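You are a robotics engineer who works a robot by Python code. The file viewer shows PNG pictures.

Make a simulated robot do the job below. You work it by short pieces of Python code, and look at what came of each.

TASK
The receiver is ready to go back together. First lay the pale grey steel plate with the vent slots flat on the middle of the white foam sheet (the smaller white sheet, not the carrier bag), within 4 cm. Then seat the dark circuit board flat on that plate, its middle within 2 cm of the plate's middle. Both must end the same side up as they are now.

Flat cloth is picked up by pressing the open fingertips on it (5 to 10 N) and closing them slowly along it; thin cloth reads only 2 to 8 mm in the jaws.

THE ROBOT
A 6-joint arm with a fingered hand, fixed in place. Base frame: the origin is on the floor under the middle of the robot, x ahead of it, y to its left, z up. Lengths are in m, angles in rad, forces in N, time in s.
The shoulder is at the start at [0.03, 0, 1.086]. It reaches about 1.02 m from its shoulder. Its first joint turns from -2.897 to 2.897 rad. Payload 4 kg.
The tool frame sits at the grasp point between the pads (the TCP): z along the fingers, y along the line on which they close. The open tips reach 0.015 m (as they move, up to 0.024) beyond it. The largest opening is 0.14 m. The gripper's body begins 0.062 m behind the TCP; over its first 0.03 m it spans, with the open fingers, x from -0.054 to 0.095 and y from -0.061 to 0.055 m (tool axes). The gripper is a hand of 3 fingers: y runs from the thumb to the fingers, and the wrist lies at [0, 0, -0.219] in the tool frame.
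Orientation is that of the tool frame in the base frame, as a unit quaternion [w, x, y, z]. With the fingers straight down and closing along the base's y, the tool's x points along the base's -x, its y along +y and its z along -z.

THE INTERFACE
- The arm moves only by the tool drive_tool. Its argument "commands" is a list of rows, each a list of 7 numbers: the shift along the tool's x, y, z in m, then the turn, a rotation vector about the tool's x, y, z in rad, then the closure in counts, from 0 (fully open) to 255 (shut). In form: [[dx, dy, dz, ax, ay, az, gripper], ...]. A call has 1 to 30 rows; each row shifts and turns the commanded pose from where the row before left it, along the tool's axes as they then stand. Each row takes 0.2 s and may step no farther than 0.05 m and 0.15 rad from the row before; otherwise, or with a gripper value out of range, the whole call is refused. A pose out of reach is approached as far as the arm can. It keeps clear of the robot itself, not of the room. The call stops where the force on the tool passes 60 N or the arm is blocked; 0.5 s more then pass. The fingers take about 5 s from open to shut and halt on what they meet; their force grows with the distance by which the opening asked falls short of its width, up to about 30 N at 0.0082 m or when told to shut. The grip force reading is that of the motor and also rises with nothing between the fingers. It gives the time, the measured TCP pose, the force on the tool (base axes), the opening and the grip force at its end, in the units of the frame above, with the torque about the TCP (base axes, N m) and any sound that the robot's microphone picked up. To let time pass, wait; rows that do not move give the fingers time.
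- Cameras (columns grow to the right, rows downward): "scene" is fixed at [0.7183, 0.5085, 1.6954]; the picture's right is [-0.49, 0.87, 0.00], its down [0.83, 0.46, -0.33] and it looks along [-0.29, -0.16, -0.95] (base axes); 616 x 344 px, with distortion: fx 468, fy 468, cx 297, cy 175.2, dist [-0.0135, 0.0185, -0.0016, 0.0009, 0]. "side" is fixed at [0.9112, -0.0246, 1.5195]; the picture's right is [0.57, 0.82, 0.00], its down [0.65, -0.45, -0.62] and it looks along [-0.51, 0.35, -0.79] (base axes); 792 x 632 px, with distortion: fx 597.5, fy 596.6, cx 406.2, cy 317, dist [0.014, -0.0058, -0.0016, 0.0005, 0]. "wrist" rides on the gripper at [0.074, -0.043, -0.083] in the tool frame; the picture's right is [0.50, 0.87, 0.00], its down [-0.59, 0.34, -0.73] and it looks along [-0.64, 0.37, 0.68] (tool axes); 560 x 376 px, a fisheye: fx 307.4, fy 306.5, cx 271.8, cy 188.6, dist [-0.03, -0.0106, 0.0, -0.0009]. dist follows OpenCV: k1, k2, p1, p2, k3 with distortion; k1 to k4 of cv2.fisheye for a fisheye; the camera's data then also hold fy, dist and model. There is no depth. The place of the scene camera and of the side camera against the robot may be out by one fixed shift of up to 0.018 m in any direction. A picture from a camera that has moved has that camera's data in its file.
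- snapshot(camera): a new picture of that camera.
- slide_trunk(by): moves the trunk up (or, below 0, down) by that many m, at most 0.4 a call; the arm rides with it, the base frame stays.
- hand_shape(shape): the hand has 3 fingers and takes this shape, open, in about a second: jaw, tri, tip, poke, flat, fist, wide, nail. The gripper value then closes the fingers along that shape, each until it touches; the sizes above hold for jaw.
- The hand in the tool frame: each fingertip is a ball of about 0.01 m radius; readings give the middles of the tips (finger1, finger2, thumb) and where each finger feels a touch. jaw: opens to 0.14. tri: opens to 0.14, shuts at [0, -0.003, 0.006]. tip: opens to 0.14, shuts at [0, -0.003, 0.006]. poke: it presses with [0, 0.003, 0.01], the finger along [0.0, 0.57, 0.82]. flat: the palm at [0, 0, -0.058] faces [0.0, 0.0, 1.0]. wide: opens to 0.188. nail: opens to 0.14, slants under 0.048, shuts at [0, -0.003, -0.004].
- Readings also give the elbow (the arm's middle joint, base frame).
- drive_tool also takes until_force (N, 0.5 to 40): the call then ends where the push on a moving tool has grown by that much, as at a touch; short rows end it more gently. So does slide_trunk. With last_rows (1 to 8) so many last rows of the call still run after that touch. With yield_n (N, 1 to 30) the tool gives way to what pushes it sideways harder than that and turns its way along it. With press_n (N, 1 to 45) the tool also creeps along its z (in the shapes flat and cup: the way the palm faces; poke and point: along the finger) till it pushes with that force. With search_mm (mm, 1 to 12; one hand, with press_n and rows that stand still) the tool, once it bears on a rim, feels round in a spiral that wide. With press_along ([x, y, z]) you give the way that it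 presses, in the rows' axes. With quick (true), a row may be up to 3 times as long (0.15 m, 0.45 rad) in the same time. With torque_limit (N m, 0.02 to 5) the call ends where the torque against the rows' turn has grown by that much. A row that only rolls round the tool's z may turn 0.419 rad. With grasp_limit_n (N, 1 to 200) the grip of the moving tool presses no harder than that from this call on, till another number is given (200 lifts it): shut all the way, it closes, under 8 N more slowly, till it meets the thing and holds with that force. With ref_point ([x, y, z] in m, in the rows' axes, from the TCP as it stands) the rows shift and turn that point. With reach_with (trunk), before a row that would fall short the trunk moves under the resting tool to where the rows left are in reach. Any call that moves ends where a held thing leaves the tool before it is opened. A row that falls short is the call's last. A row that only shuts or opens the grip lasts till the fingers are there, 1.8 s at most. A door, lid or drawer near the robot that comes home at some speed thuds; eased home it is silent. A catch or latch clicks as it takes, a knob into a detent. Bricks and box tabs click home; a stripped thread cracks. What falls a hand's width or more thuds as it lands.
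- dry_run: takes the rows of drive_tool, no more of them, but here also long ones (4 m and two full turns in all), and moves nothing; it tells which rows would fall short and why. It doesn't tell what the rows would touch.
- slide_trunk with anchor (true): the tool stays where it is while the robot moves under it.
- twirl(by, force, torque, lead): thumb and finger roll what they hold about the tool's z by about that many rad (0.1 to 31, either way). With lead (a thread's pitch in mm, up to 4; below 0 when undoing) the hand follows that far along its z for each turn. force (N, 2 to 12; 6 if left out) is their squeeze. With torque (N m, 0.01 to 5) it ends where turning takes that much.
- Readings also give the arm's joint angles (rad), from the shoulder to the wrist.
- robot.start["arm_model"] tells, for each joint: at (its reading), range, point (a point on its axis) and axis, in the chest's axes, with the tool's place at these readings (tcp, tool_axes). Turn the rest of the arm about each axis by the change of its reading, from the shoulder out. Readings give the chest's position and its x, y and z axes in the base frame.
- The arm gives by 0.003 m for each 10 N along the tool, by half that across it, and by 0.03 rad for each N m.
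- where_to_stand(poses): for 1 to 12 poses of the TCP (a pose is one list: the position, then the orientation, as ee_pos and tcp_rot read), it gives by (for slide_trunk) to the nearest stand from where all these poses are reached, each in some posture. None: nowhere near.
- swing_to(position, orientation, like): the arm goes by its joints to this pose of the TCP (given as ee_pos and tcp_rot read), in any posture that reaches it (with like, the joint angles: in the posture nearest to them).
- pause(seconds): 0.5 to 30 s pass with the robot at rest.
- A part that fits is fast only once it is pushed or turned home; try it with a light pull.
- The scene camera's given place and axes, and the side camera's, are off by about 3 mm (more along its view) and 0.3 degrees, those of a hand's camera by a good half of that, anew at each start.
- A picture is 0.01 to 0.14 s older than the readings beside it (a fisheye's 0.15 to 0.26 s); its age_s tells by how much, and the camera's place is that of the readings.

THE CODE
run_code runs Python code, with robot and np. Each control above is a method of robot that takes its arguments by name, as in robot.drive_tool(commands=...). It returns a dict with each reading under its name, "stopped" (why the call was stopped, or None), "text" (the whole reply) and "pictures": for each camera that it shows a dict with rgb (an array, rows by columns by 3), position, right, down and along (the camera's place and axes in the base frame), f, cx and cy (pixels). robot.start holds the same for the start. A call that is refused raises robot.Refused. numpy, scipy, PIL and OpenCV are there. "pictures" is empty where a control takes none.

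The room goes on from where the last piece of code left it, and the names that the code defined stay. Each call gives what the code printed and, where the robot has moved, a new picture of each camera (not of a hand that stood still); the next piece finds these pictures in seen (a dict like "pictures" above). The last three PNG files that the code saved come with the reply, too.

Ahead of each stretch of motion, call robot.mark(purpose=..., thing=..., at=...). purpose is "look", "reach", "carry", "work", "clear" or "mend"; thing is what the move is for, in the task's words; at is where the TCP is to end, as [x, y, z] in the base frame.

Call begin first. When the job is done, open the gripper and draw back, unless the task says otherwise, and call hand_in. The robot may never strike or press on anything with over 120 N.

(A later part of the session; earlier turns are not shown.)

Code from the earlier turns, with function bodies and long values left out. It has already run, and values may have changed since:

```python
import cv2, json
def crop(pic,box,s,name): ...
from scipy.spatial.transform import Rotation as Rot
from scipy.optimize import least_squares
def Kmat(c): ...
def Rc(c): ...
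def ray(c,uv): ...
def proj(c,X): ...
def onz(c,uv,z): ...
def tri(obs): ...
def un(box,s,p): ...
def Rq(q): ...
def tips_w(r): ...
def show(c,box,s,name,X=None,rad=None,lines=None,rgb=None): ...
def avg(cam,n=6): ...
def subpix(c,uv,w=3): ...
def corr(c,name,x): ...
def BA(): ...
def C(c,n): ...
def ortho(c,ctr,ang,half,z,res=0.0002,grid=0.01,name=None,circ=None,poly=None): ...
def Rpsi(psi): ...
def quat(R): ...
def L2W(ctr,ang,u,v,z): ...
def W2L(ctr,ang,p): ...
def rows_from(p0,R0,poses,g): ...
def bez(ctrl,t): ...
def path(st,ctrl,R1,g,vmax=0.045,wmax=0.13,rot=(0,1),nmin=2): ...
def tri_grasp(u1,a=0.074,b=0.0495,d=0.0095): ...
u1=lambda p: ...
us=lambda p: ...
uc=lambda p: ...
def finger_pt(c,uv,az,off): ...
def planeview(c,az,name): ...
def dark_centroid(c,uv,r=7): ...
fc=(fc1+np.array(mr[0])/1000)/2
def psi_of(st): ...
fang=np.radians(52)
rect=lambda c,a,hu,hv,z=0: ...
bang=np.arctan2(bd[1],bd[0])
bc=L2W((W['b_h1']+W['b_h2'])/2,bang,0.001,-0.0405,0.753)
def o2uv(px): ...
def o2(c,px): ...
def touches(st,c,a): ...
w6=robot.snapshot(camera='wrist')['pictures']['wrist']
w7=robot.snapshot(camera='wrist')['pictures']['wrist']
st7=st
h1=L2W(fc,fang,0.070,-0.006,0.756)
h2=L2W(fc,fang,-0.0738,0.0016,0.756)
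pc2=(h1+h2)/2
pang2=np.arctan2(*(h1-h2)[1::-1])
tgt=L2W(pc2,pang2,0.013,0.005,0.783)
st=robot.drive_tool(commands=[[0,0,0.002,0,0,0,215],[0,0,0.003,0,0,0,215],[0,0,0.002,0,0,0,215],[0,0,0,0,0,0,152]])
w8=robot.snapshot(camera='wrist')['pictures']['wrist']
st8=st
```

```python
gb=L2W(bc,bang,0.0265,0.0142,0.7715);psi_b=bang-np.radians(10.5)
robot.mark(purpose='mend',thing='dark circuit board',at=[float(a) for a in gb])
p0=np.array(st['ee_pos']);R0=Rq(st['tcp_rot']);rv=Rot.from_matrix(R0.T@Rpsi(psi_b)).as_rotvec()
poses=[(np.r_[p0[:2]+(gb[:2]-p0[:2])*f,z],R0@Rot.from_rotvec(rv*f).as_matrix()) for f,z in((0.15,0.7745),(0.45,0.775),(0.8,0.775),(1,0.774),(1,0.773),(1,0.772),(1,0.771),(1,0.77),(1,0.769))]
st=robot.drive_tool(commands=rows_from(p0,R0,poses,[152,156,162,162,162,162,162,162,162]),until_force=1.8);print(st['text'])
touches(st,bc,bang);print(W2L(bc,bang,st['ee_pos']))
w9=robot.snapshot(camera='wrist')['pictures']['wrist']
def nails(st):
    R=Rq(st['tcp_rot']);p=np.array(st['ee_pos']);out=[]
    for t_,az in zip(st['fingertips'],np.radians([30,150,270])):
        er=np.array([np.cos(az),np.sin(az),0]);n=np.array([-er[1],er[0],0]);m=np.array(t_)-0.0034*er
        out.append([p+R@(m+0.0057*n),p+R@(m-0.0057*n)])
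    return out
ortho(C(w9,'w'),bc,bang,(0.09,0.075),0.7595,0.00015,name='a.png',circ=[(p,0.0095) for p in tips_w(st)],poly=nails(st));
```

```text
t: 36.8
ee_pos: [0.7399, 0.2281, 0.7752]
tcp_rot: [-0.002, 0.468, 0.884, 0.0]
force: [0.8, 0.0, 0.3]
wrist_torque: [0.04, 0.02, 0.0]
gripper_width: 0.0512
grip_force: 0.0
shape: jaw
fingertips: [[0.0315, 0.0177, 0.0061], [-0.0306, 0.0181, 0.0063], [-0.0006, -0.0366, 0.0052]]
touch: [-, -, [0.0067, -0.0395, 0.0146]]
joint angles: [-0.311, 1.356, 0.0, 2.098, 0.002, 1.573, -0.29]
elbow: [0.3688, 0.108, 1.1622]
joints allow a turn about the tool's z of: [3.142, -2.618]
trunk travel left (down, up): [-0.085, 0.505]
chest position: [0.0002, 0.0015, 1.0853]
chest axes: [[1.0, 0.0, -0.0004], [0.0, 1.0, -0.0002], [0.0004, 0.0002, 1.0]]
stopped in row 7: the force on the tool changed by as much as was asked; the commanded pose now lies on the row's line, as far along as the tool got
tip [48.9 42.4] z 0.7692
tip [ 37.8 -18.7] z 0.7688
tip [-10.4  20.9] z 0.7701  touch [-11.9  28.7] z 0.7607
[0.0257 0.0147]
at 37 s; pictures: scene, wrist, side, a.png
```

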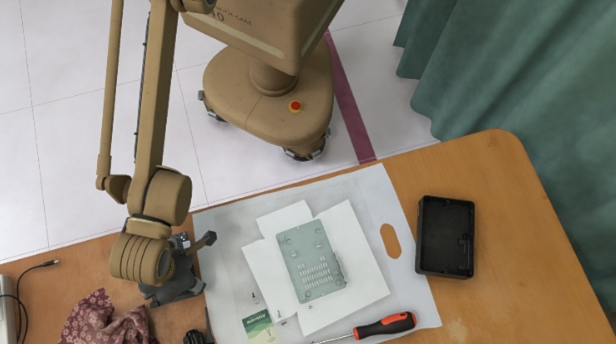

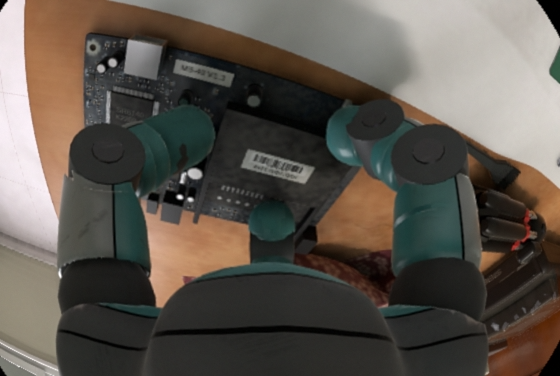

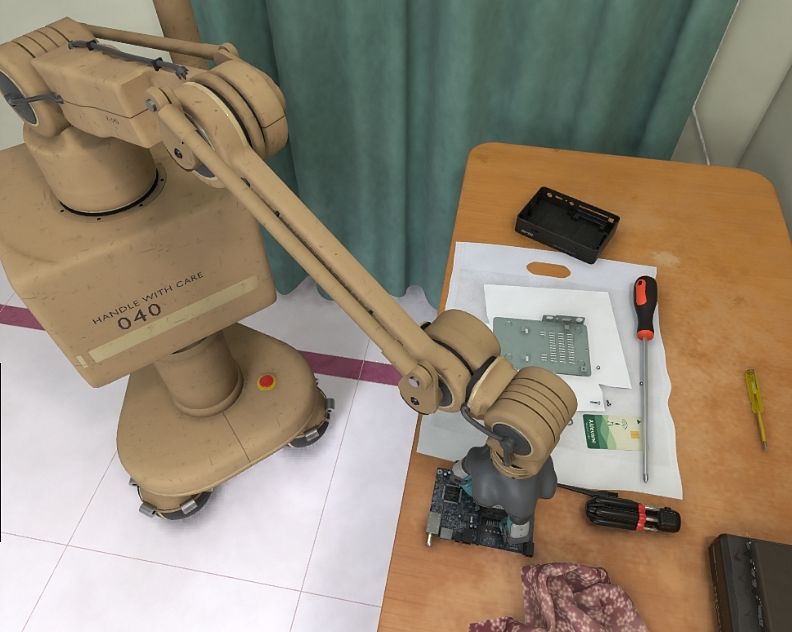

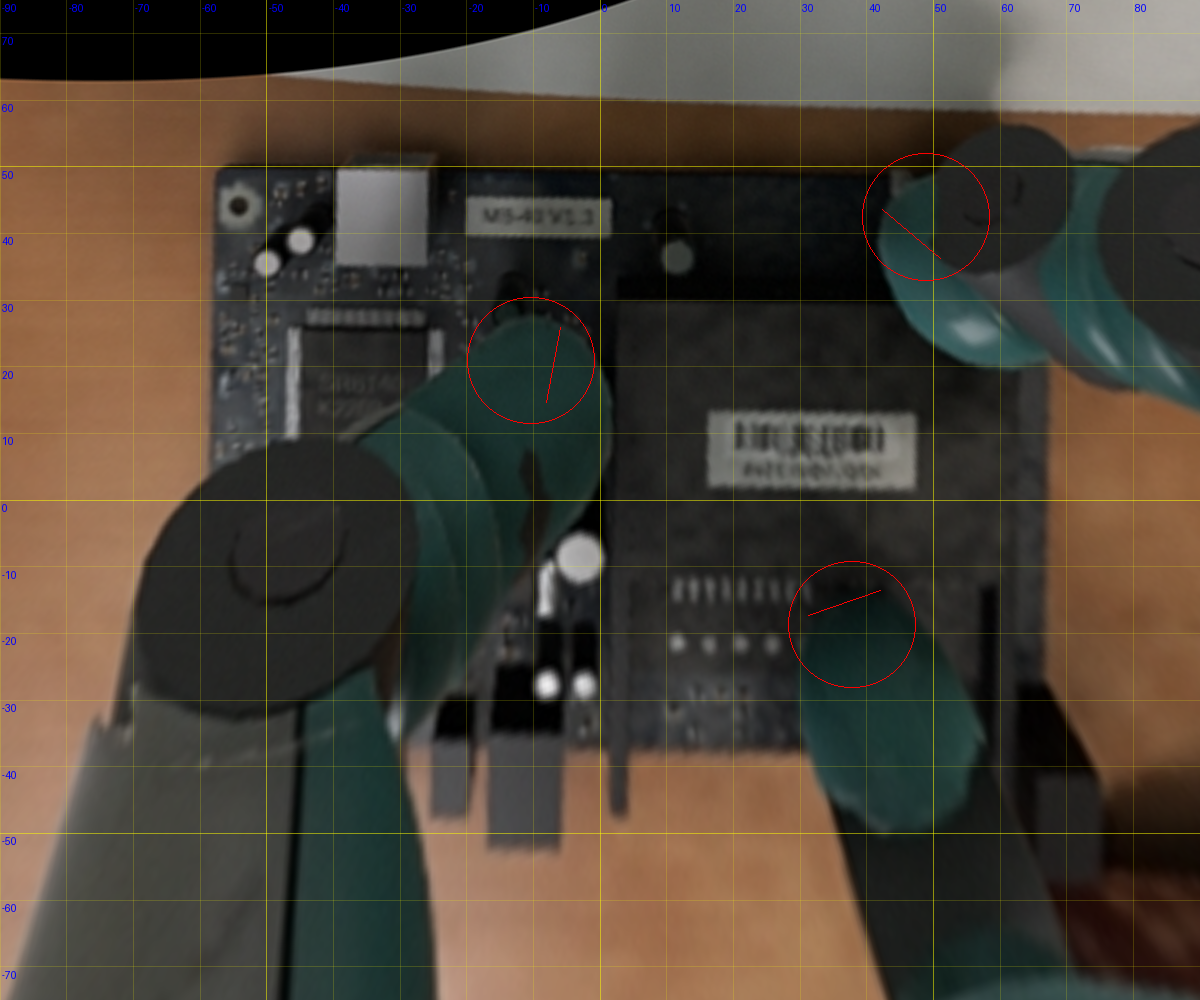

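```python
gb=L2W(bc,bang,0.0278,0.0118,0.7715);psi_b=bang-np.radians(8.3)
robot.mark(purpose='mend',thing='dark circuit board',at=[float(a) for a in gb])
p0=np.array(st['ee_pos']);R0=Rq(st['tcp_rot']);rv=Rot.from_matrix(R0.T@Rpsi(psi_b)).as_rotvec()
poses=[(np.r_[p0[:2]+(gb[:2]-p0[:2])*f,z],R0@Rot.from_rotvec(rv*f).as_matrix()) for f,z in((0.4,0.776),(0.8,0.776),(1,0.7755),(1,0.7745),(1,0.7735),(1,0.7725),(1,0.7715),(1,0.7705),(1,0.7695),(1,0.7685))]
st=robot.drive_tool(commands=rows_from(p0,R0,poses,162),until_force=2);print(st['text'])
touches(st,bc,bang);print(W2L(bc,bang,st['ee_pos']))
w9=robot.snapshot(camera='wrist')['pictures']['wrist']
ortho(C(w9,'w'),bc,bang,(0.09,0.075),0.7595,0.00015,name='a.png',circ=[(p,0.0095) for p in tips_w(st)],poly=nails(st));
```

```text
t: 38.8
ee_pos: [0.7432, 0.2281, 0.774]
tcp_rot: [0.0, 0.452, 0.892, 0.003]
force: [-1.0, -0.9, 0.3]
wrist_torque: [0.01, 0.02, 0.03]
gripper_width: 0.0512
grip_force: 0.1
shape: jaw
fingertips: [[0.0315, 0.0177, 0.0061], [-0.0306, 0.0181, 0.0063], [-0.0006, -0.0366, 0.0052]]
touch: [[0.0347, 0.0126, 0.0156], -, -]
joint angles: [-0.307, 1.368, 0.0, 2.089, 0.003, 1.567, -0.326]
elbow: [0.3691, 0.1054, 1.158]
joints allow a turn about the tool's z of: [3.316, -2.618]
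trunk travel left (down, up): [-0.085, 0.505]
chest position: [0.0002, 0.0015, 1.0853]
chest axes: [[1.0, 0.0, -0.0004], [0.0, 1.0, -0.0002], [0.0004, 0.0002, 1.0]]
stopped in row 7: the force on the tool changed by as much as was asked; the commanded pose now lies on the row's line, as far along as the tool got
tip [50.3 40.9] z 0.7681  touch [45.8 44.9] z 0.7586
tip [ 41.4 -20.5] z 0.7677
tip [-8.2 17.3] z 0.7686
[0.028  0.0124]
at 39 s; pictures: scene, wrist, side, a.png
```

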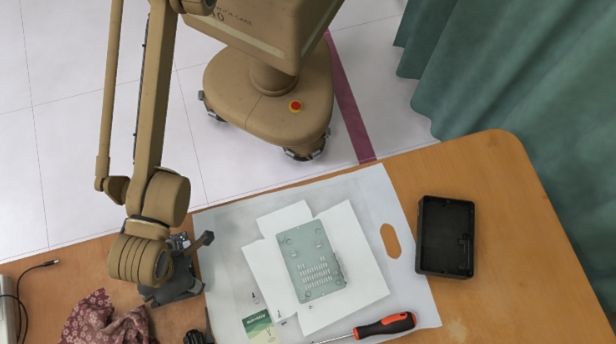

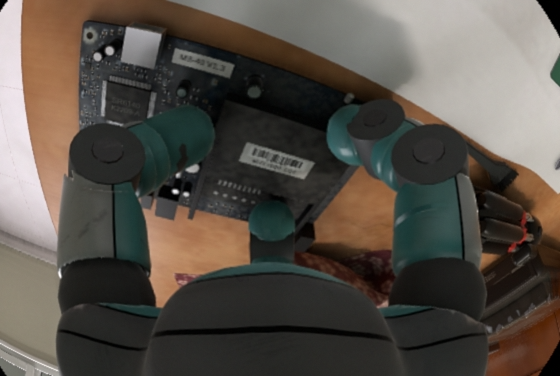

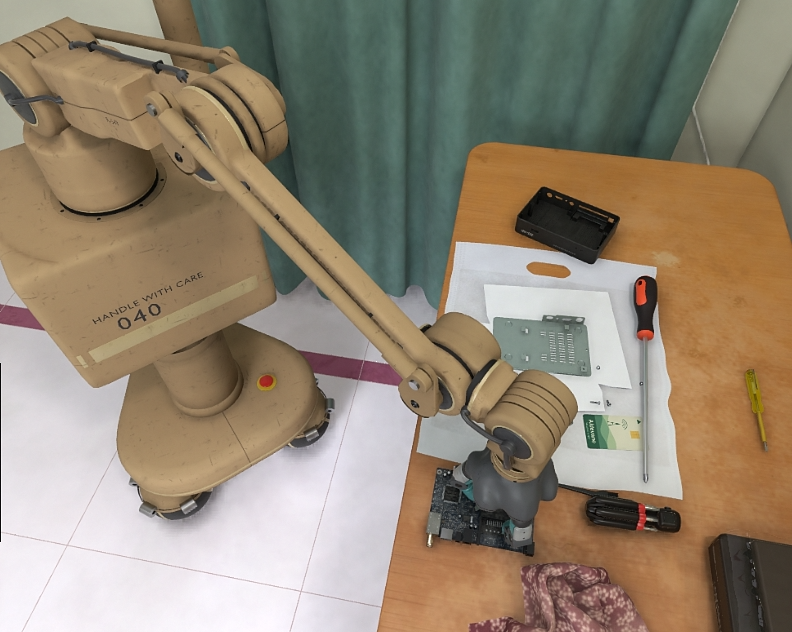

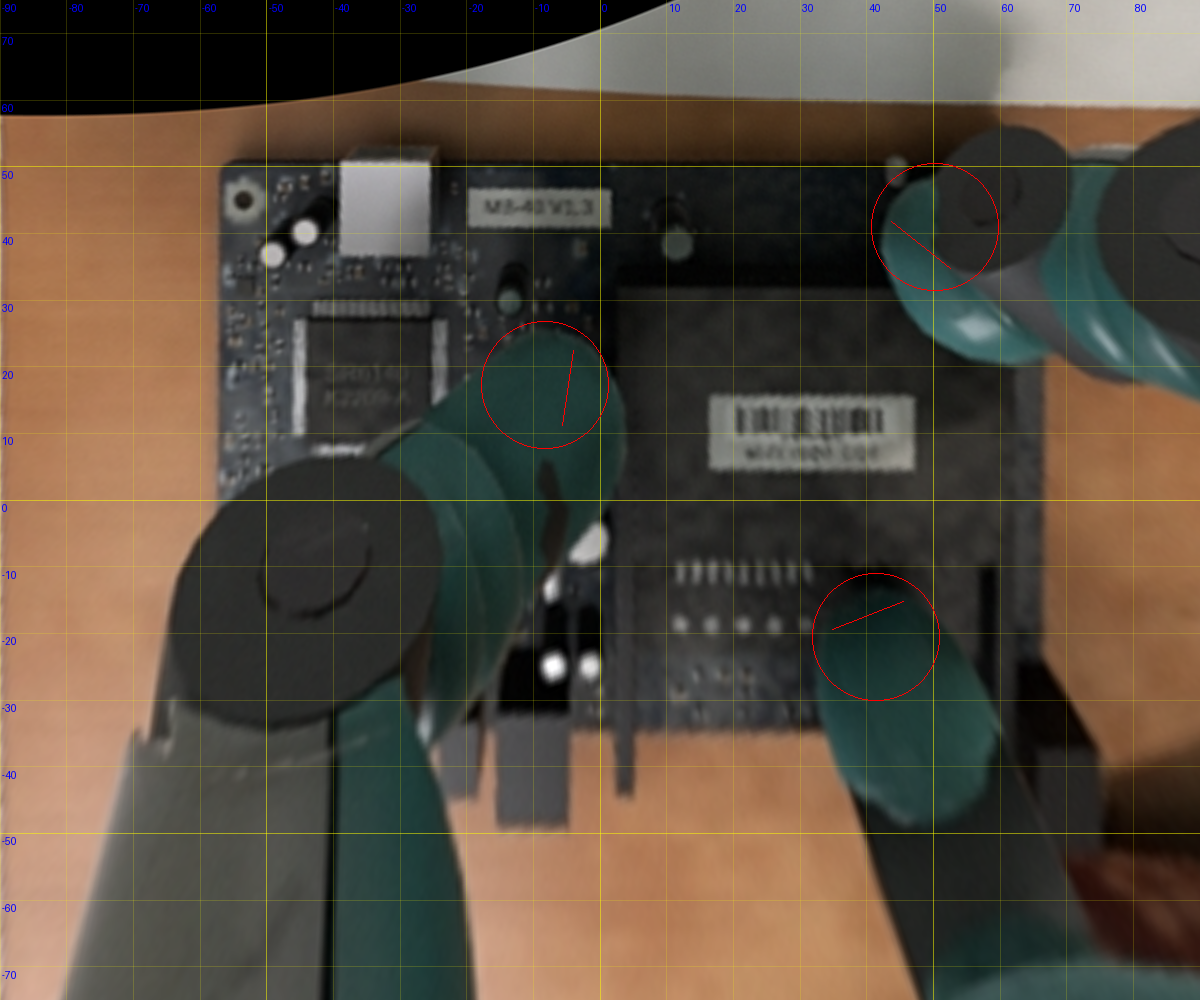

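```python
from scipy.optimize import minimize
REG=[((10,50),(0,19),0.7595),((-30,1),(34,46),0.753),((-67,-56),(35,47),0.753),((5,27),(-30,-14),0.7543),((-46,-28),(33,52),0.7591)]
def grid_pts(reg):
    (a,b),(c_,d),z=reg;U,V=np.meshgrid(np.arange(a,b,0.3),np.arange(c_,d,0.3));return np.stack([U/1000,V/1000,np.full(U.shape,z)],-1)
G=[grid_pts(r_) for r_ in REG]
def samp(c,g,Gi,x):
    a=bang+x[3];X=np.stack([bc[0]+x[0]+Gi[...,0]*np.cos(a)-Gi[...,1]*np.sin(a),bc[1]+x[1]+Gi[...,0]*np.sin(a)+Gi[...,1]*np.cos(a),Gi[...,2]+x[2]+(x[4]*Gi[...,0]+x[5]*Gi[...,1] if len(x)>4 else 0)],-1)
    uv=proj(c,X.reshape(-1,3)).reshape(X.shape[:2]+(2,))
    from scipy.ndimage import map_coordinates
    s=map_coordinates(g,[uv[...,1],uv[...,0]],order=1);return (s-s.mean())/(s.std()+1e-6)
def register(w,x0=np.zeros(4)):
    c6,c_=C(w6,'w'),C(w,'w');x=np.array(x0,float)
    for sg in(4,2,0.8):
        g6=cv2.GaussianBlur(w6['rgb'].mean(2),(0,0),sg);g=cv2.GaussianBlur(w['rgb'].mean(2),(0,0),sg)
        ref=[samp(c6,g6,Gi,np.zeros(4)) for Gi in G]
        s=least_squares(lambda y:np.concatenate([(samp(c_,g,Gi,y-1)-r_).ravel() for Gi,r_ in zip(G,ref)]),x+1,diff_step=5e-5,x_scale=[.001,.001,.001,.02,.02,.02][:len(x)]);x=s.x-1
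    return x,np.sqrt(np.mean(s.fun**2))
for nm,w,s_ in(('w7',w7,st7),('w8',w8,st8),('w9',w9,st)):
    x,e=register(w,[0.0015,0.0015,0,0]);b_=bc+x[:3]
    print(nm,x,e,'TCP on board',W2L(b_,bang+x[3],s_['ee_pos'])*1000,'z eq',s_['ee_pos'][2]-x[2],'theta',np.degrees(bang+x[3]-psi_of(s_)))
    print([np.round(W2L(b_,bang+x[3],np.array(n_))*1000,1).tolist() for n_ in nails(s_)])
```

```text
w7 [ 0.0028  0.0017 -0.0016 -0.0163] 0.18518816149665981 TCP on board [13.2949 11.2643] z eq 0.7746583794186787 theta -3.395886853573472
[[[29.9, 32.8], [19.7, 37.9]], [[24.0, -13.4], [33.5, -7.2]], [[-11.5, 16.3], [-10.8, 4.9]]]
w8 [ 0.0024  0.0009 -0.0022 -0.0115] 0.19352637669620293 TCP on board [15.3995 10.2614] z eq 0.7753177676775304 theta -3.122117208714629
[[[36.2, 38.9], [26.0, 44.1]], [[29.5, -23.7], [39.1, -17.5]], [[-20.2, 13.8], [-19.5, 2.5]]]
w9 [ 0.0026  0.0013 -0.002  -0.0039] 0.4087636254202306 TCP on board [25.2459 13.4281] z eq 0.7759903779364177 theta 8.35104127283285
[[[49.7, 35.8], [40.8, 42.9]], [[32.2, -18.4], [42.8, -14.2]], [[-6.8, 23.3], [-8.5, 12.0]]]
at 39 s; pictures: none, as the robot has not moved
```

```python
st=robot.drive_tool(commands=[[0,0,0,0,0,0,176]]+[[0,0,0.001,0,0,0,176]]*5,until_force=2.5);print(st['text'])
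touches(st,bc,bang)
def where(st,x0=[0.0025,0.0013,-0.002,0]):
    w=robot.snapshot(camera='wrist')['pictures']['wrist'];x,e=register(w,x0);b_=bc+x[:3]
    print(x,round(e,2),'TCP on board',W2L(b_,bang+x[3],st['ee_pos'])*1000,'z eq',round(st['ee_pos'][2]-x[2],4),'theta',np.degrees(bang+x[3]-psi_of(st)).round(1))
    print([np.round(W2L(b_,bang+x[3],np.array(n_))*1000,1).tolist() for n_ in nails(st)]);return w,x
w10,x10=where(st)
```

```text
t: 40.4
ee_pos: [0.7432, 0.2283, 0.7739]
tcp_rot: [0.0, 0.452, 0.892, 0.002]
force: [1.2, 0.3, 0.7]
wrist_torque: [0.0, -0.01, -0.03]
gripper_width: 0.0436
grip_force: 0.0
shape: jaw
fingertips: [[0.0275, 0.0161, 0.0054], [-0.0283, 0.0159, 0.0056], [0.0006, -0.032, 0.0062]]
touch: [-, -, [-0.0057, -0.029, 0.0115]]
joint angles: [-0.307, 1.368, 0.0, 2.089, 0.003, 1.567, -0.326]
elbow: [0.3691, 0.1054, 1.158]
joints allow a turn about the tool's z of: [3.316, -2.618]
trunk travel left (down, up): [-0.085, 0.505]
chest position: [0.0002, 0.0015, 1.0853]
chest axes: [[1.0, 0.0, -0.0004], [0.0, 1.0, -0.0002], [0.0004, 0.0002, 1.0]]
stopped in row 4: the force on the tool changed by as much as was asked; the commanded pose now lies on the row's line, as far along as the tool got
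tip [48.2 37.3] z 0.7686
tip [ 39.7 -17.8] z 0.7683
tip [-3.3 17.9] z 0.7676  touch [-1.3 11.2] z 0.7623
[ 0.0038  0.0003 -0.0025 -0.0248] 0.41 TCP on board [24.9206 15.606 ] z eq 0.7764 theta 7.2
[[[46.8, 34.7], [37.7, 41.6]], [[30.6, -13.5], [41.1, -9.1]], [[-2.6, 25.4], [-4.1, 14.1]]]
at 40 s; pictures: scene, wrist, side
```

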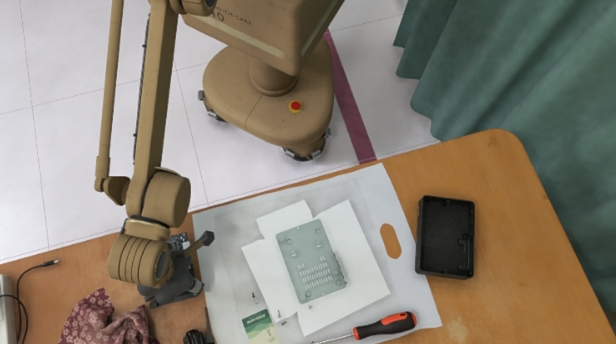

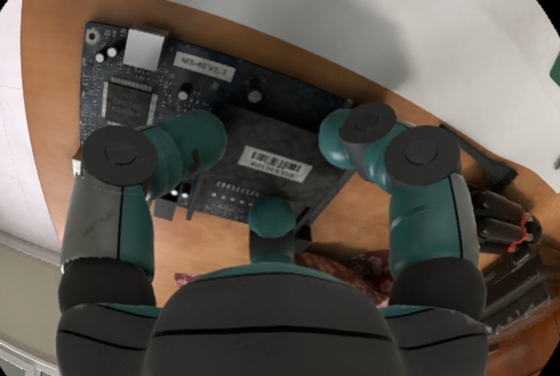

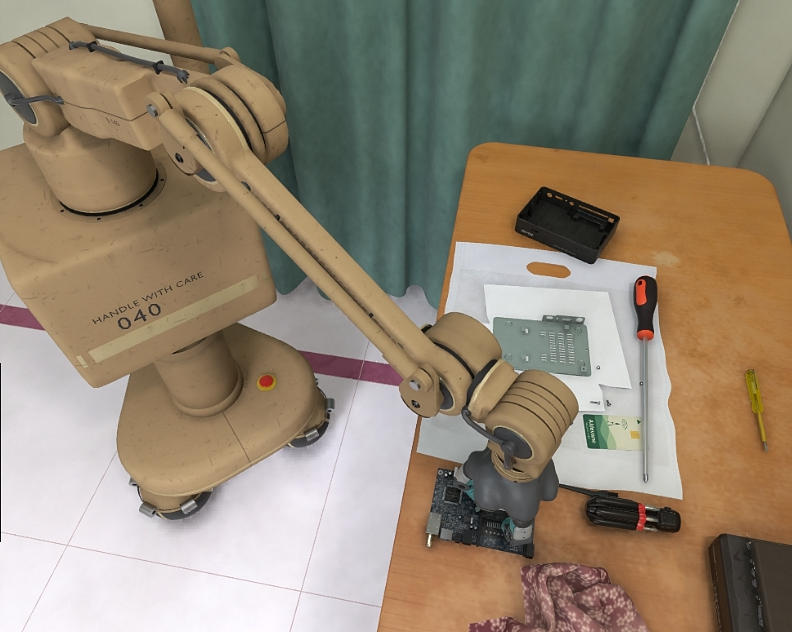

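```python
st=robot.drive_tool(commands=[[0,0,0.0005,0,0,0,215],[0,0,0,0,0,0,215],[0,0,0,0,0,0,215]],grasp_limit_n=8);print(st['text'])
touches(st,bc,bang)
w11=robot.snapshot(camera='wrist')['pictures']['wrist'];st11=st
```

```text
t: 41.8
ee_pos: [0.7434, 0.2281, 0.7741]
tcp_rot: [0.002, 0.45, 0.893, 0.001]
force: [-0.6, 0.6, 4.2]
mean force: [-0.25, -0.37, 3.8]
wrist_torque: [-0.05, -0.01, 0.03]
gripper_width: 0.0392
grip_force: 7.6
shape: jaw
fingertips: [[0.0272, 0.0151, 0.0064], [-0.0264, 0.015, 0.0064], [0.0004, -0.0263, 0.0039]]
touch: [[0.0211, 0.0196, 0.0171], [-0.022, 0.0162, 0.0148], [0.0035, -0.026, 0.0148]]
joint angles: [-0.309, 1.37, 0.0, 2.086, -0.002, 1.567, -0.328]
elbow: [0.3688, 0.1089, 1.1591]
joints allow a turn about the tool's z of: [3.316, -2.618]
trunk travel left (down, up): [-0.085, 0.505]
chest position: [-0.0002, 0.0014, 1.0853]
chest axes: [[1.0, 0.0, 0.0], [0.0, 1.0, 0.0], [0.0, 0.0, 1.0]]
tip [47.1 37. ] z 0.7677  touch [50.7 30.2] z 0.7570
tip [ 39.2 -16.1] z 0.7678  touch [ 41.1 -11.9] z 0.7594
tip [ 2.2 16.4] z 0.7701  touch [ 3.  19.4] z 0.7592
at 42 s; pictures: scene, wrist, side
```

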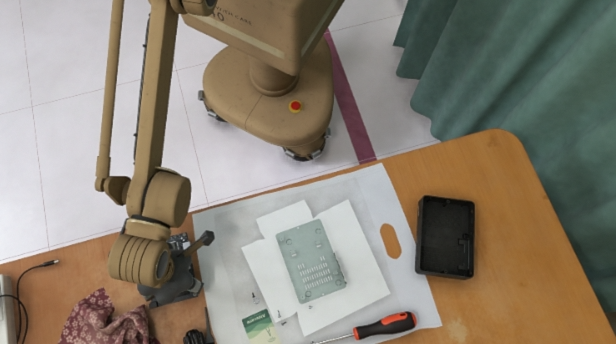

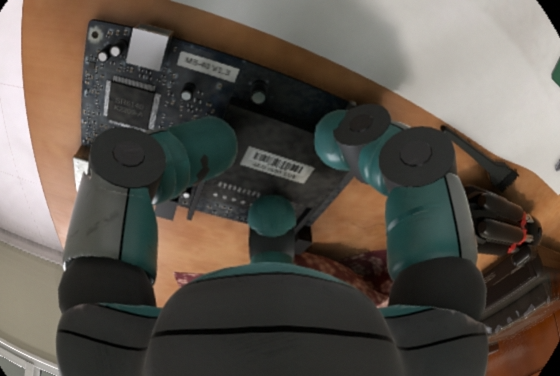

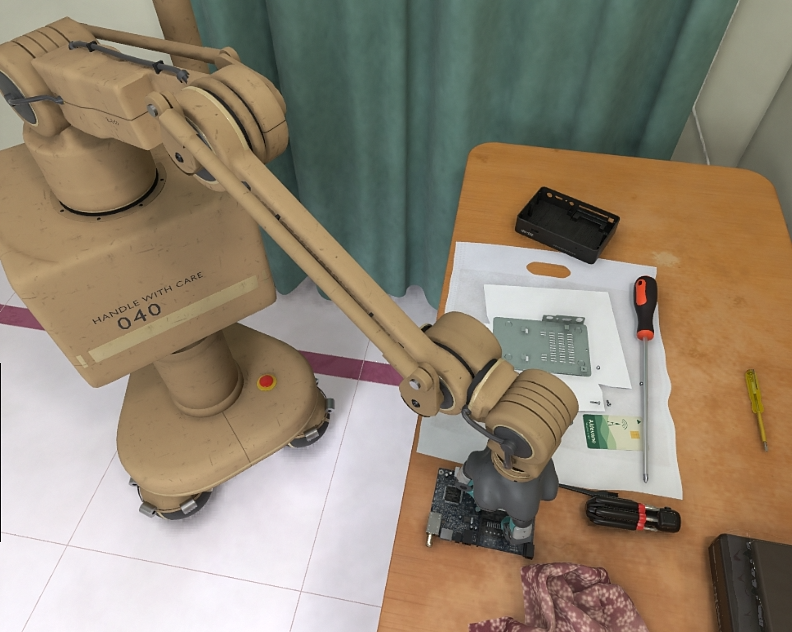

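```python
robot.mark(purpose='carry',thing='dark circuit board',at=[float(a) for a in tgt])
st=robot.drive_tool(commands=[[0,0,-d,0,0,0,215] for d in(0.001,0.002,0.002,0.002,0.002)]);print(st['text'])
touches(st,bc,bang)
w12=robot.snapshot(camera='wrist')['pictures']['wrist'];st12=st
```

```text
t: 43.3
ee_pos: [0.7434, 0.2273, 0.7811]
tcp_rot: [0.001, 0.451, 0.893, 0.001]
force: [-0.2, 0.3, -0.8]
wrist_torque: [-0.03, 0.03, -0.04]
gripper_width: 0.0386
grip_force: 7.5
shape: jaw
fingertips: [[0.0272, 0.0151, 0.0064], [-0.0264, 0.015, 0.0064], [-0.0001, -0.0248, 0.0032]]
touch: [[0.0207, 0.0188, 0.0171], [-0.0217, 0.0173, 0.0152], -]
joint angles: [-0.309, 1.351, 0.0, 2.084, 0.002, 1.567, -0.328]
elbow: [0.3682, 0.1069, 1.1651]
joints allow a turn about the tool's z of: [3.316, -2.618]
trunk travel left (down, up): [-0.085, 0.505]
chest position: [0.0002, 0.0015, 1.0853]
chest axes: [[1.0, 0.0, -0.0004], [0.0, 1.0, -0.0002], [0.0004, 0.0002, 1.0]]
stopped in row 5: the held thing left the tool; the commanded pose is now the measured one
tip [46.6 36.4] z 0.7747  touch [49.3 29.4] z 0.7640
tip [ 38.6 -16.6] z 0.7748  touch [ 41.6 -12.3] z 0.7660
tip [ 3.1 15.2] z 0.7778
at 44 s; pictures: scene, wrist, side
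```

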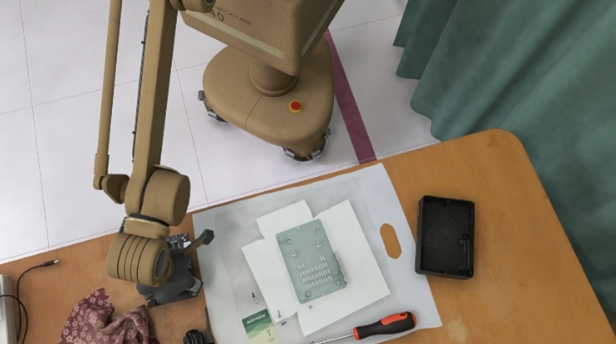

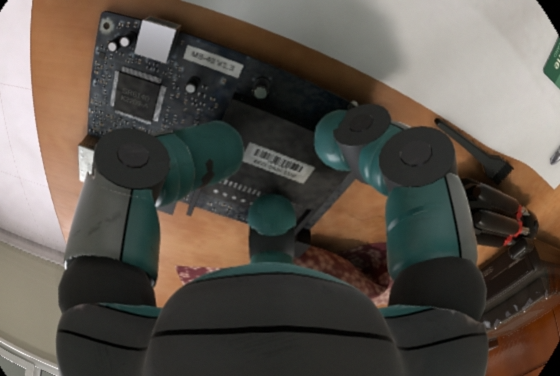

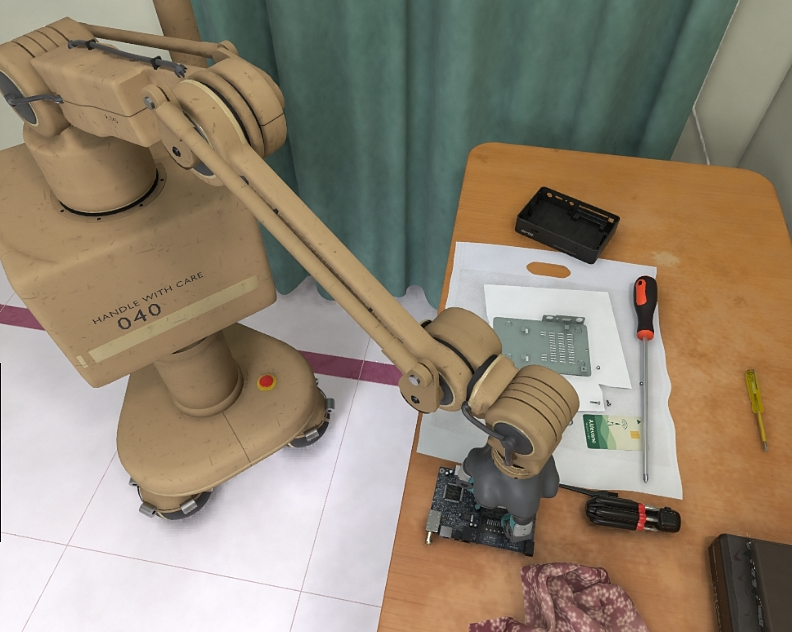

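```python
x11,e=register(w11,x10);print(x11,e)
b_=bc+x11[:3];a_=bang+x11[3]
gb=L2W(b_,a_,0.0365,0.0095,0.772);psi_b=a_-np.radians(60+3.5)
robot.mark(purpose='mend',thing='dark circuit board',at=[float(a) for a in gb])
st=robot.drive_tool(commands=[[0,0,0.002,0,0,0,215],[0,0,0.003,0,0,0,215],[0,0,0.0015,0,0,0,215],[0,0,0,0,0,0,170]]);print(st['text'])
p0=np.array(st['ee_pos']);R0=Rq(st['tcp_rot']);rv=Rot.from_matrix(R0.T@Rpsi(psi_b)).as_rotvec();print(rv)
seq=((0,0.778),(0,0.785),(0.05,0.789),(0.17,0.791),(0.31,0.791),(0.45,0.791),(0.59,0.791),(0.73,0.79),(0.86,0.789),(0.96,0.788),(1,0.786))
poses=[(np.r_[p0[:2]+(gb[:2]-p0[:2])*f,z],R0@Rot.from_rotvec(rv*f).as_matrix()) for f,z in seq]
st=robot.drive_tool(commands=rows_from(p0,R0,poses,[170]+[160]*10));print(st['text'])
w13=robot.snapshot(camera='wrist')['pictures']['wrist'];st13=st
ortho(C(w13,'w'),b_,a_,(0.09,0.075),0.7585,0.00015,name='a.png',circ=[(p,0.009) for p in tips_w(st)],poly=nails(st));
```

```text
[ 0.005   0.0004 -0.0004 -0.032 ] 0.40752981383600867
t: 45.5
ee_pos: [0.7422, 0.2268, 0.7736]
tcp_rot: [0.001, 0.451, 0.893, 0.001]
force: [-0.8, 0.3, -0.2]
wrist_torque: [-0.01, 0.03, 0.0]
gripper_width: 0.0466
grip_force: 0.1
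shape: jaw
fingertips: [[0.0295, 0.0168, 0.006], [-0.0296, 0.0177, 0.0064], [-0.0009, -0.0348, 0.0055]]
touch: [-, -, [-0.0059, -0.0318, 0.0134]]
joint angles: [-0.307, 1.361, 0.0, 2.093, 0.002, 1.567, -0.326]
elbow: [0.3668, 0.1082, 1.1626]
joints allow a turn about the tool's z of: [3.316, -2.618]
trunk travel left (down, up): [-0.085, 0.505]
chest position: [0.0002, 0.0015, 1.0853]
chest axes: [[1.0, 0.0, -0.0003], [0.0, 1.0, -0.0002], [0.0003, 0.0002, 1.0]]
[ 0.0029 -0.0005  0.9933]
t: 48.2
ee_pos: [0.7579, 0.2322, 0.788]
tcp_rot: [0.0, 0.823, 0.568, 0.0]
force: [-0.4, 0.0, -0.1]
wrist_torque: [0.01, 0.0, -0.02]
gripper_width: 0.0511
grip_force: 0.0
shape: jaw
fingertips: [[0.0309, 0.0183, 0.0059], [-0.0312, 0.0183, 0.0058], [-0.0002, -0.0368, 0.006]]
joint angles: [-0.309, 1.403, 0.0, 2.0, 0.0, 1.569, 0.67]
elbow: [0.3702, 0.1092, 1.1454]
joints allow a turn about the tool's z of: [2.269, -3.665]
trunk travel left (down, up): [-0.085, 0.505]
chest position: [0.0002, 0.0015, 1.0853]
chest axes: [[1.0, 0.0, -0.0004], [0.0, 1.0, -0.0002], [0.0004, 0.0002, 1.0]]
at 48 s; pictures: scene, wrist, side, a.png
```

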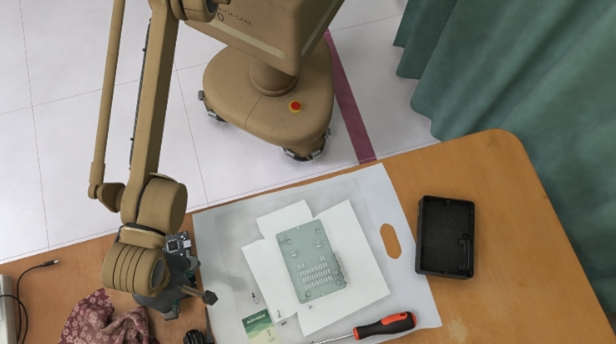

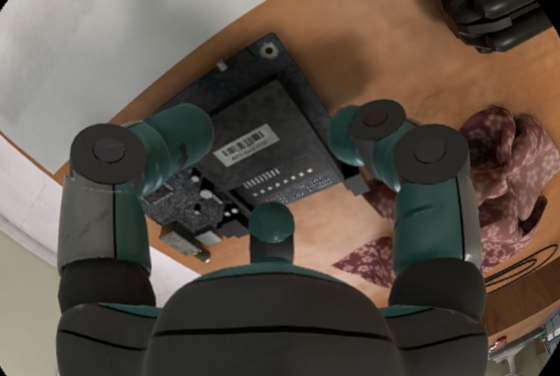

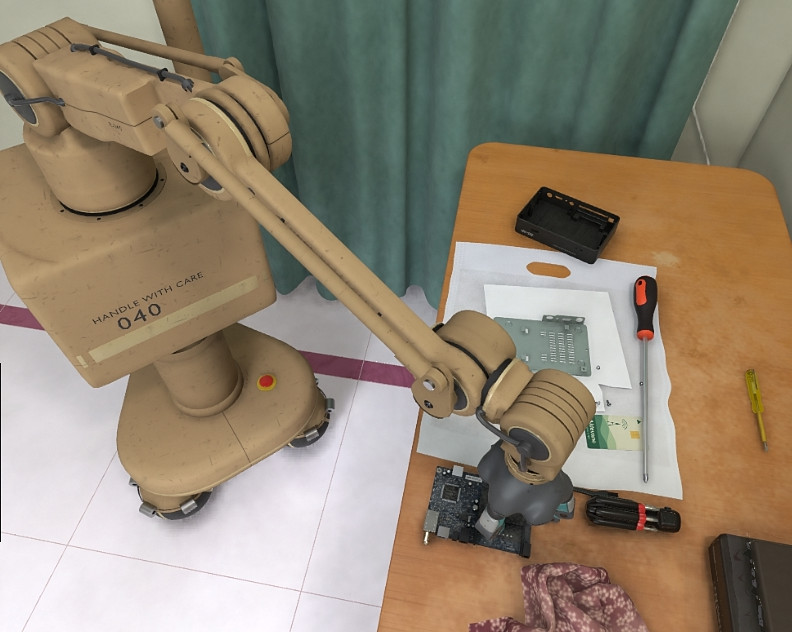

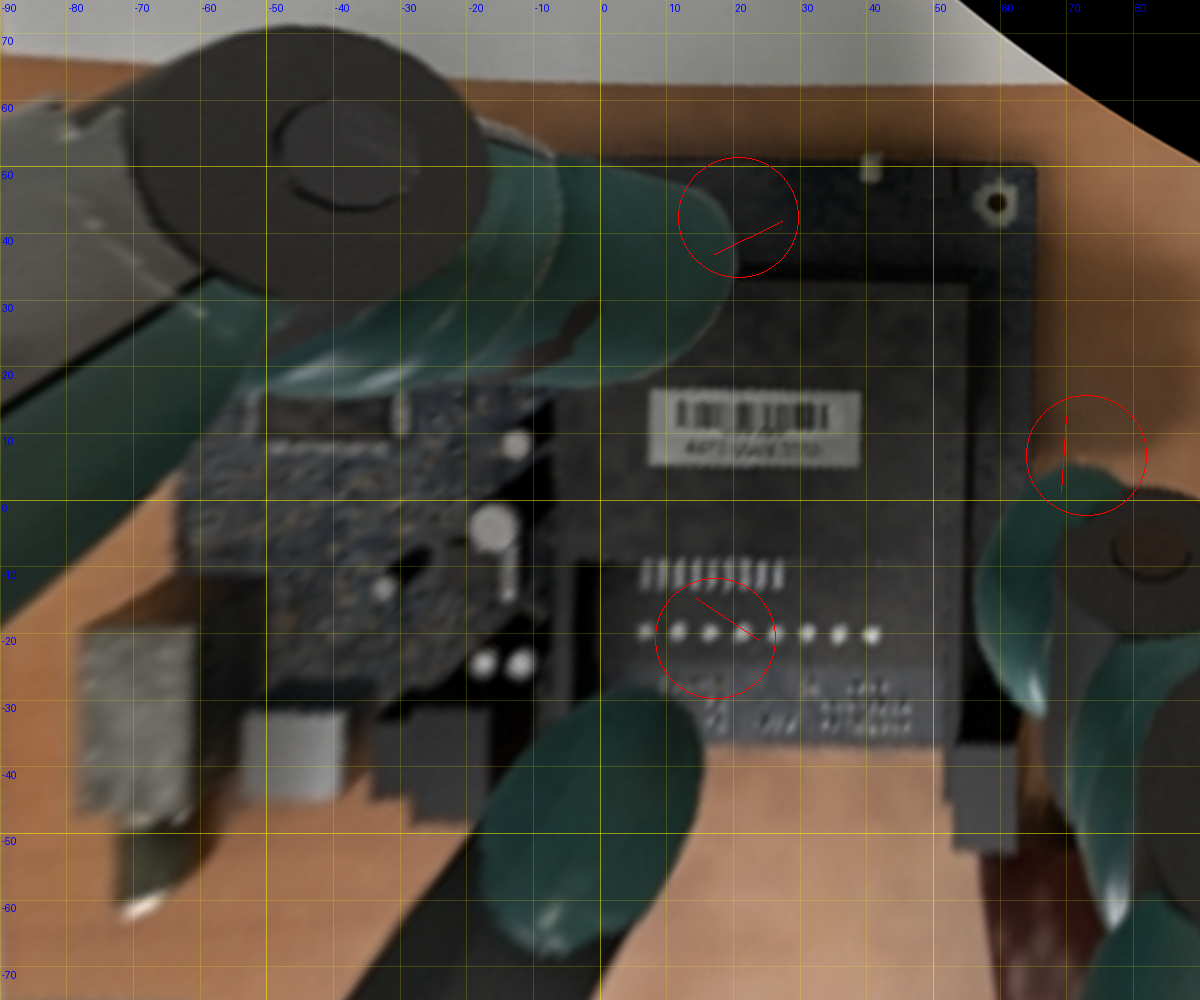

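```python
gb=L2W(b_,a_,0.0318,0.0113,0.772)
robot.mark(purpose='mend',thing='dark circuit board',at=[float(a) for a in gb])
p0=np.array(st['ee_pos']);R0=Rq(st['tcp_rot'])
seq=((0.4,0.786),(0.85,0.783),(1,0.78),(1,0.7775),(1,0.776),(1,0.775),(1,0.774),(1,0.773),(1,0.772),(1,0.771),(1,0.77),(1,0.769),(1,0.768))
poses=[(np.r_[p0[:2]+(gb[:2]-p0[:2])*f,z],R0) for f,z in seq]
st=robot.drive_tool(commands=rows_from(p0,R0,poses,160),until_force=2);print(st['text'])
touches(st,b_,a_);print(W2L(b_,a_,st['ee_pos']))
w14=robot.snapshot(camera='wrist')['pictures']['wrist'];st14=st
ortho(C(w14,'w'),b_,a_,(0.09,0.075),0.7595,0.00015,name='a.png',circ=[(p,0.009) for p in tips_w(st)],poly=nails(st));
```

```text
t: 50.8
ee_pos: [0.7543, 0.2311, 0.7718]
tcp_rot: [0.001, 0.823, 0.568, 0.001]
force: [-0.7, -1.3, -0.7]
wrist_torque: [0.02, 0.05, 0.0]
gripper_width: 0.051
grip_force: 0.0
shape: jaw
fingertips: [[0.0309, 0.0183, 0.0059], [-0.0312, 0.0183, 0.0058], [-0.0002, -0.0368, 0.006]]
joint angles: [-0.307, 1.41, 0.0, 2.04, 0.0, 1.569, 0.667]
elbow: [0.3734, 0.1078, 1.1421]
joints allow a turn about the tool's z of: [2.269, -3.665]
trunk travel left (down, up): [-0.085, 0.505]
chest position: [0.0002, 0.0015, 1.0853]
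chest axes: [[1.0, 0.0, -0.0004], [0.0, 1.0, -0.0002], [0.0004, 0.0002, 1.0]]
stopped in row 10: the force on the tool changed by as much as was asked; the commanded pose now lies on the row's line, as far along as the tool got
tip [69.6  8.3] z 0.7660
tip [ 13.9 -19.2] z 0.7660
tip [17.4 44. ] z 0.7657
[0.0338 0.0111]
at 51 s; pictures: scene, wrist, side, a.png
```

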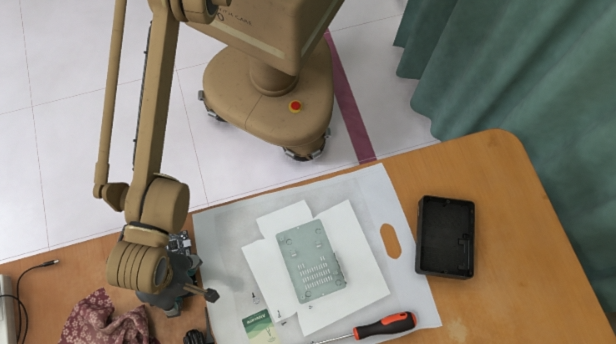

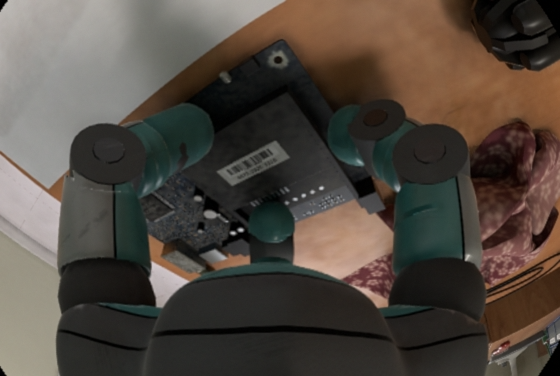

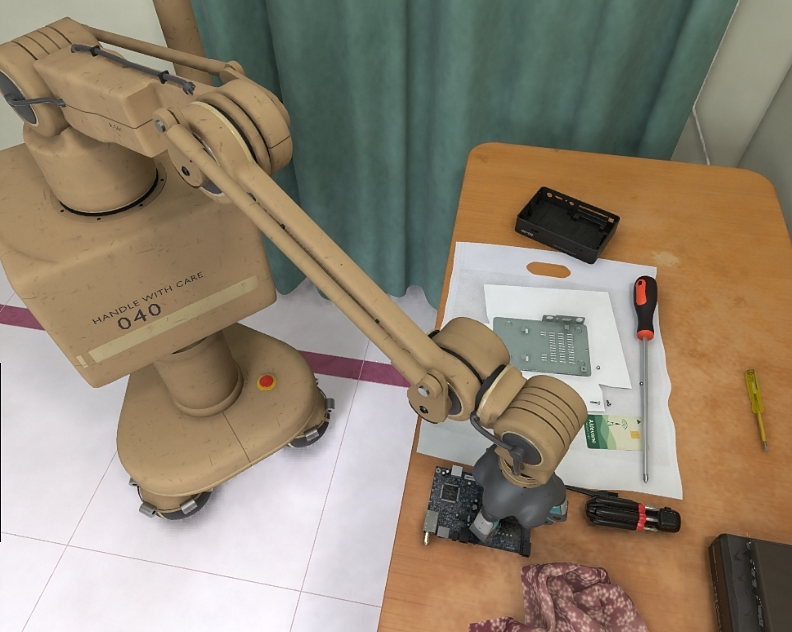

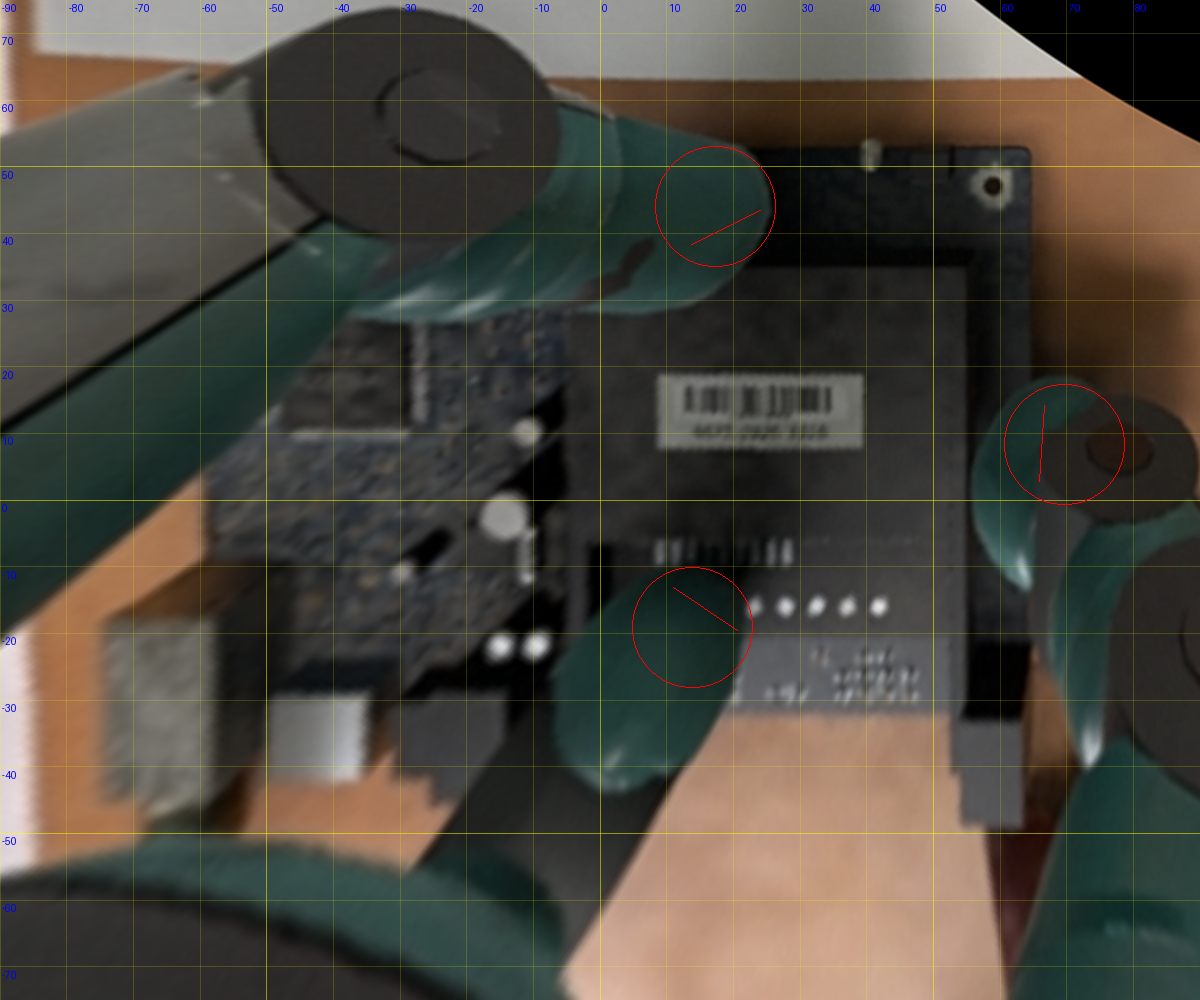

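```python
d=Rq(st['tcp_rot']).T@(L2W(b_,a_,-0.0007,0.0008,0)-L2W(b_,a_,0,0,0))
st=robot.drive_tool(commands=[[float(d[0]),float(d[1]),0,0,0,0,215],[0,0,0,0,0,0,215],[0,0,0,0,0,0,215],[0,0,0,0,0,0,215]],grasp_limit_n=10);print(st['text'])
touches(st,b_,a_)
w15=robot.snapshot(camera='wrist')['pictures']['wrist'];st15=st
```

```text
t: 52.0
ee_pos: [0.7518, 0.2301, 0.7735]
tcp_rot: [0.0, 0.821, 0.571, 0.001]
force: [1.0, 0.8, 5.2]
mean force: [0.28, 0.26, 4.18]
wrist_torque: [0.14, 0.01, 0.01]
gripper_width: 0.0355
grip_force: 8.9
shape: jaw
fingertips: [[0.0228, 0.0143, 0.0044], [-0.025, 0.0145, 0.006], [-0.0005, -0.0274, 0.0057]]
touch: [[0.0174, 0.0156, 0.0166], [-0.0248, 0.0096, 0.0165], [-0.0035, -0.0268, 0.0158]]
joint angles: [-0.309, 1.403, 0.0, 2.046, 0.002, 1.569, 0.667]
elbow: [0.3739, 0.1066, 1.1472]
joints allow a turn about the tool's z of: [2.269, -3.665]
trunk travel left (down, up): [-0.085, 0.505]
chest position: [-0.0001, 0.0014, 1.0853]
chest axes: [[1.0, 0.0001, 0.0], [-0.0001, 1.0, -0.0001], [0.0, 0.0001, 1.0]]
tip [58.1  9.5] z 0.7692  touch [53.9  5.9] z 0.7569
tip [ 15.5 -12.1] z 0.7675  touch [13.5 -7.7] z 0.7570
tip [18.6 36.3] z 0.7678  touch [16.2 34.4] z 0.7577
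at 52 s; pictures: scene, wrist, side
```

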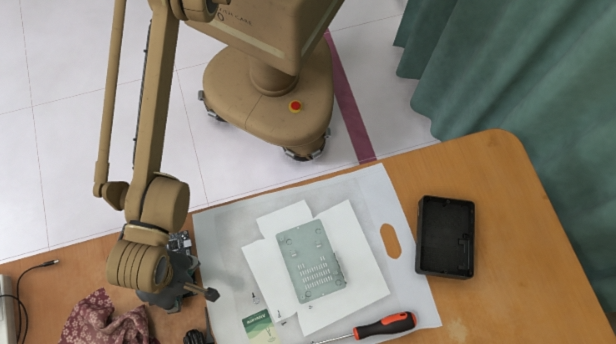

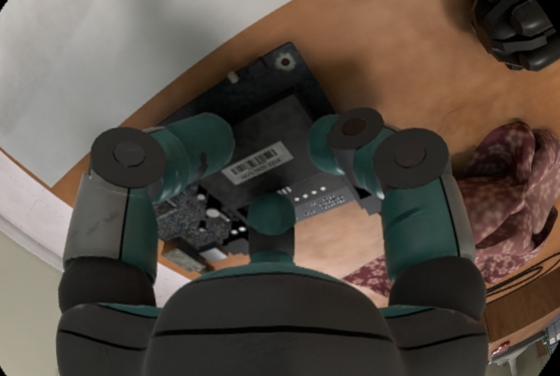

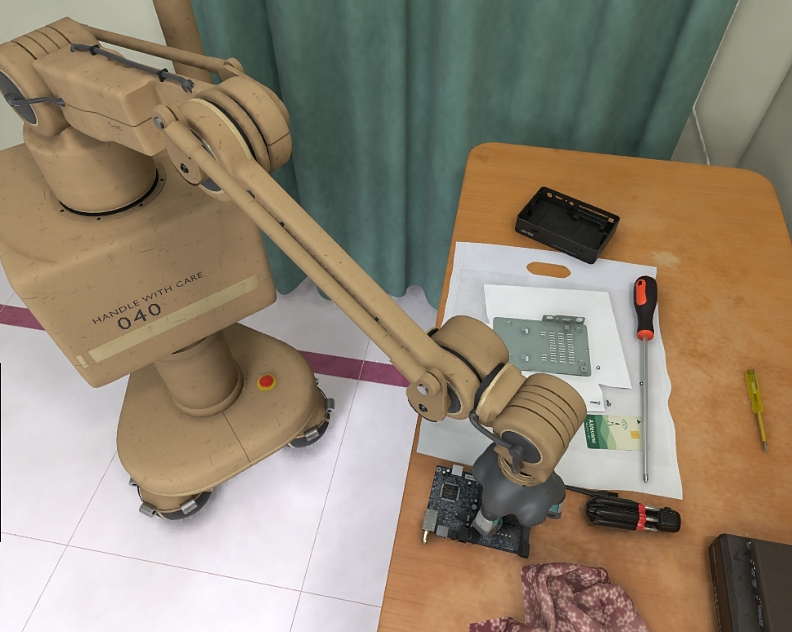

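```python
R_=Rq(st['tcp_rot']);tw=[np.array(st['ee_pos'])+R_@np.array(x) for x in st['touch']]
ortho(C(w15,'w'),L2W(b_,a_,0.025,0.01,0),a_,(0.06,0.05),0.7595,0.0001,name='a.png',circ=[(p,0.009) for p in tips_w(st)]+[(p,0.0007) for p in tw],poly=nails(st));
show(C(w15,'w'),(130,30,400,270),4.5,'b.png',tw)
```

```text
at 52 s; pictures: a.png, b.png
```

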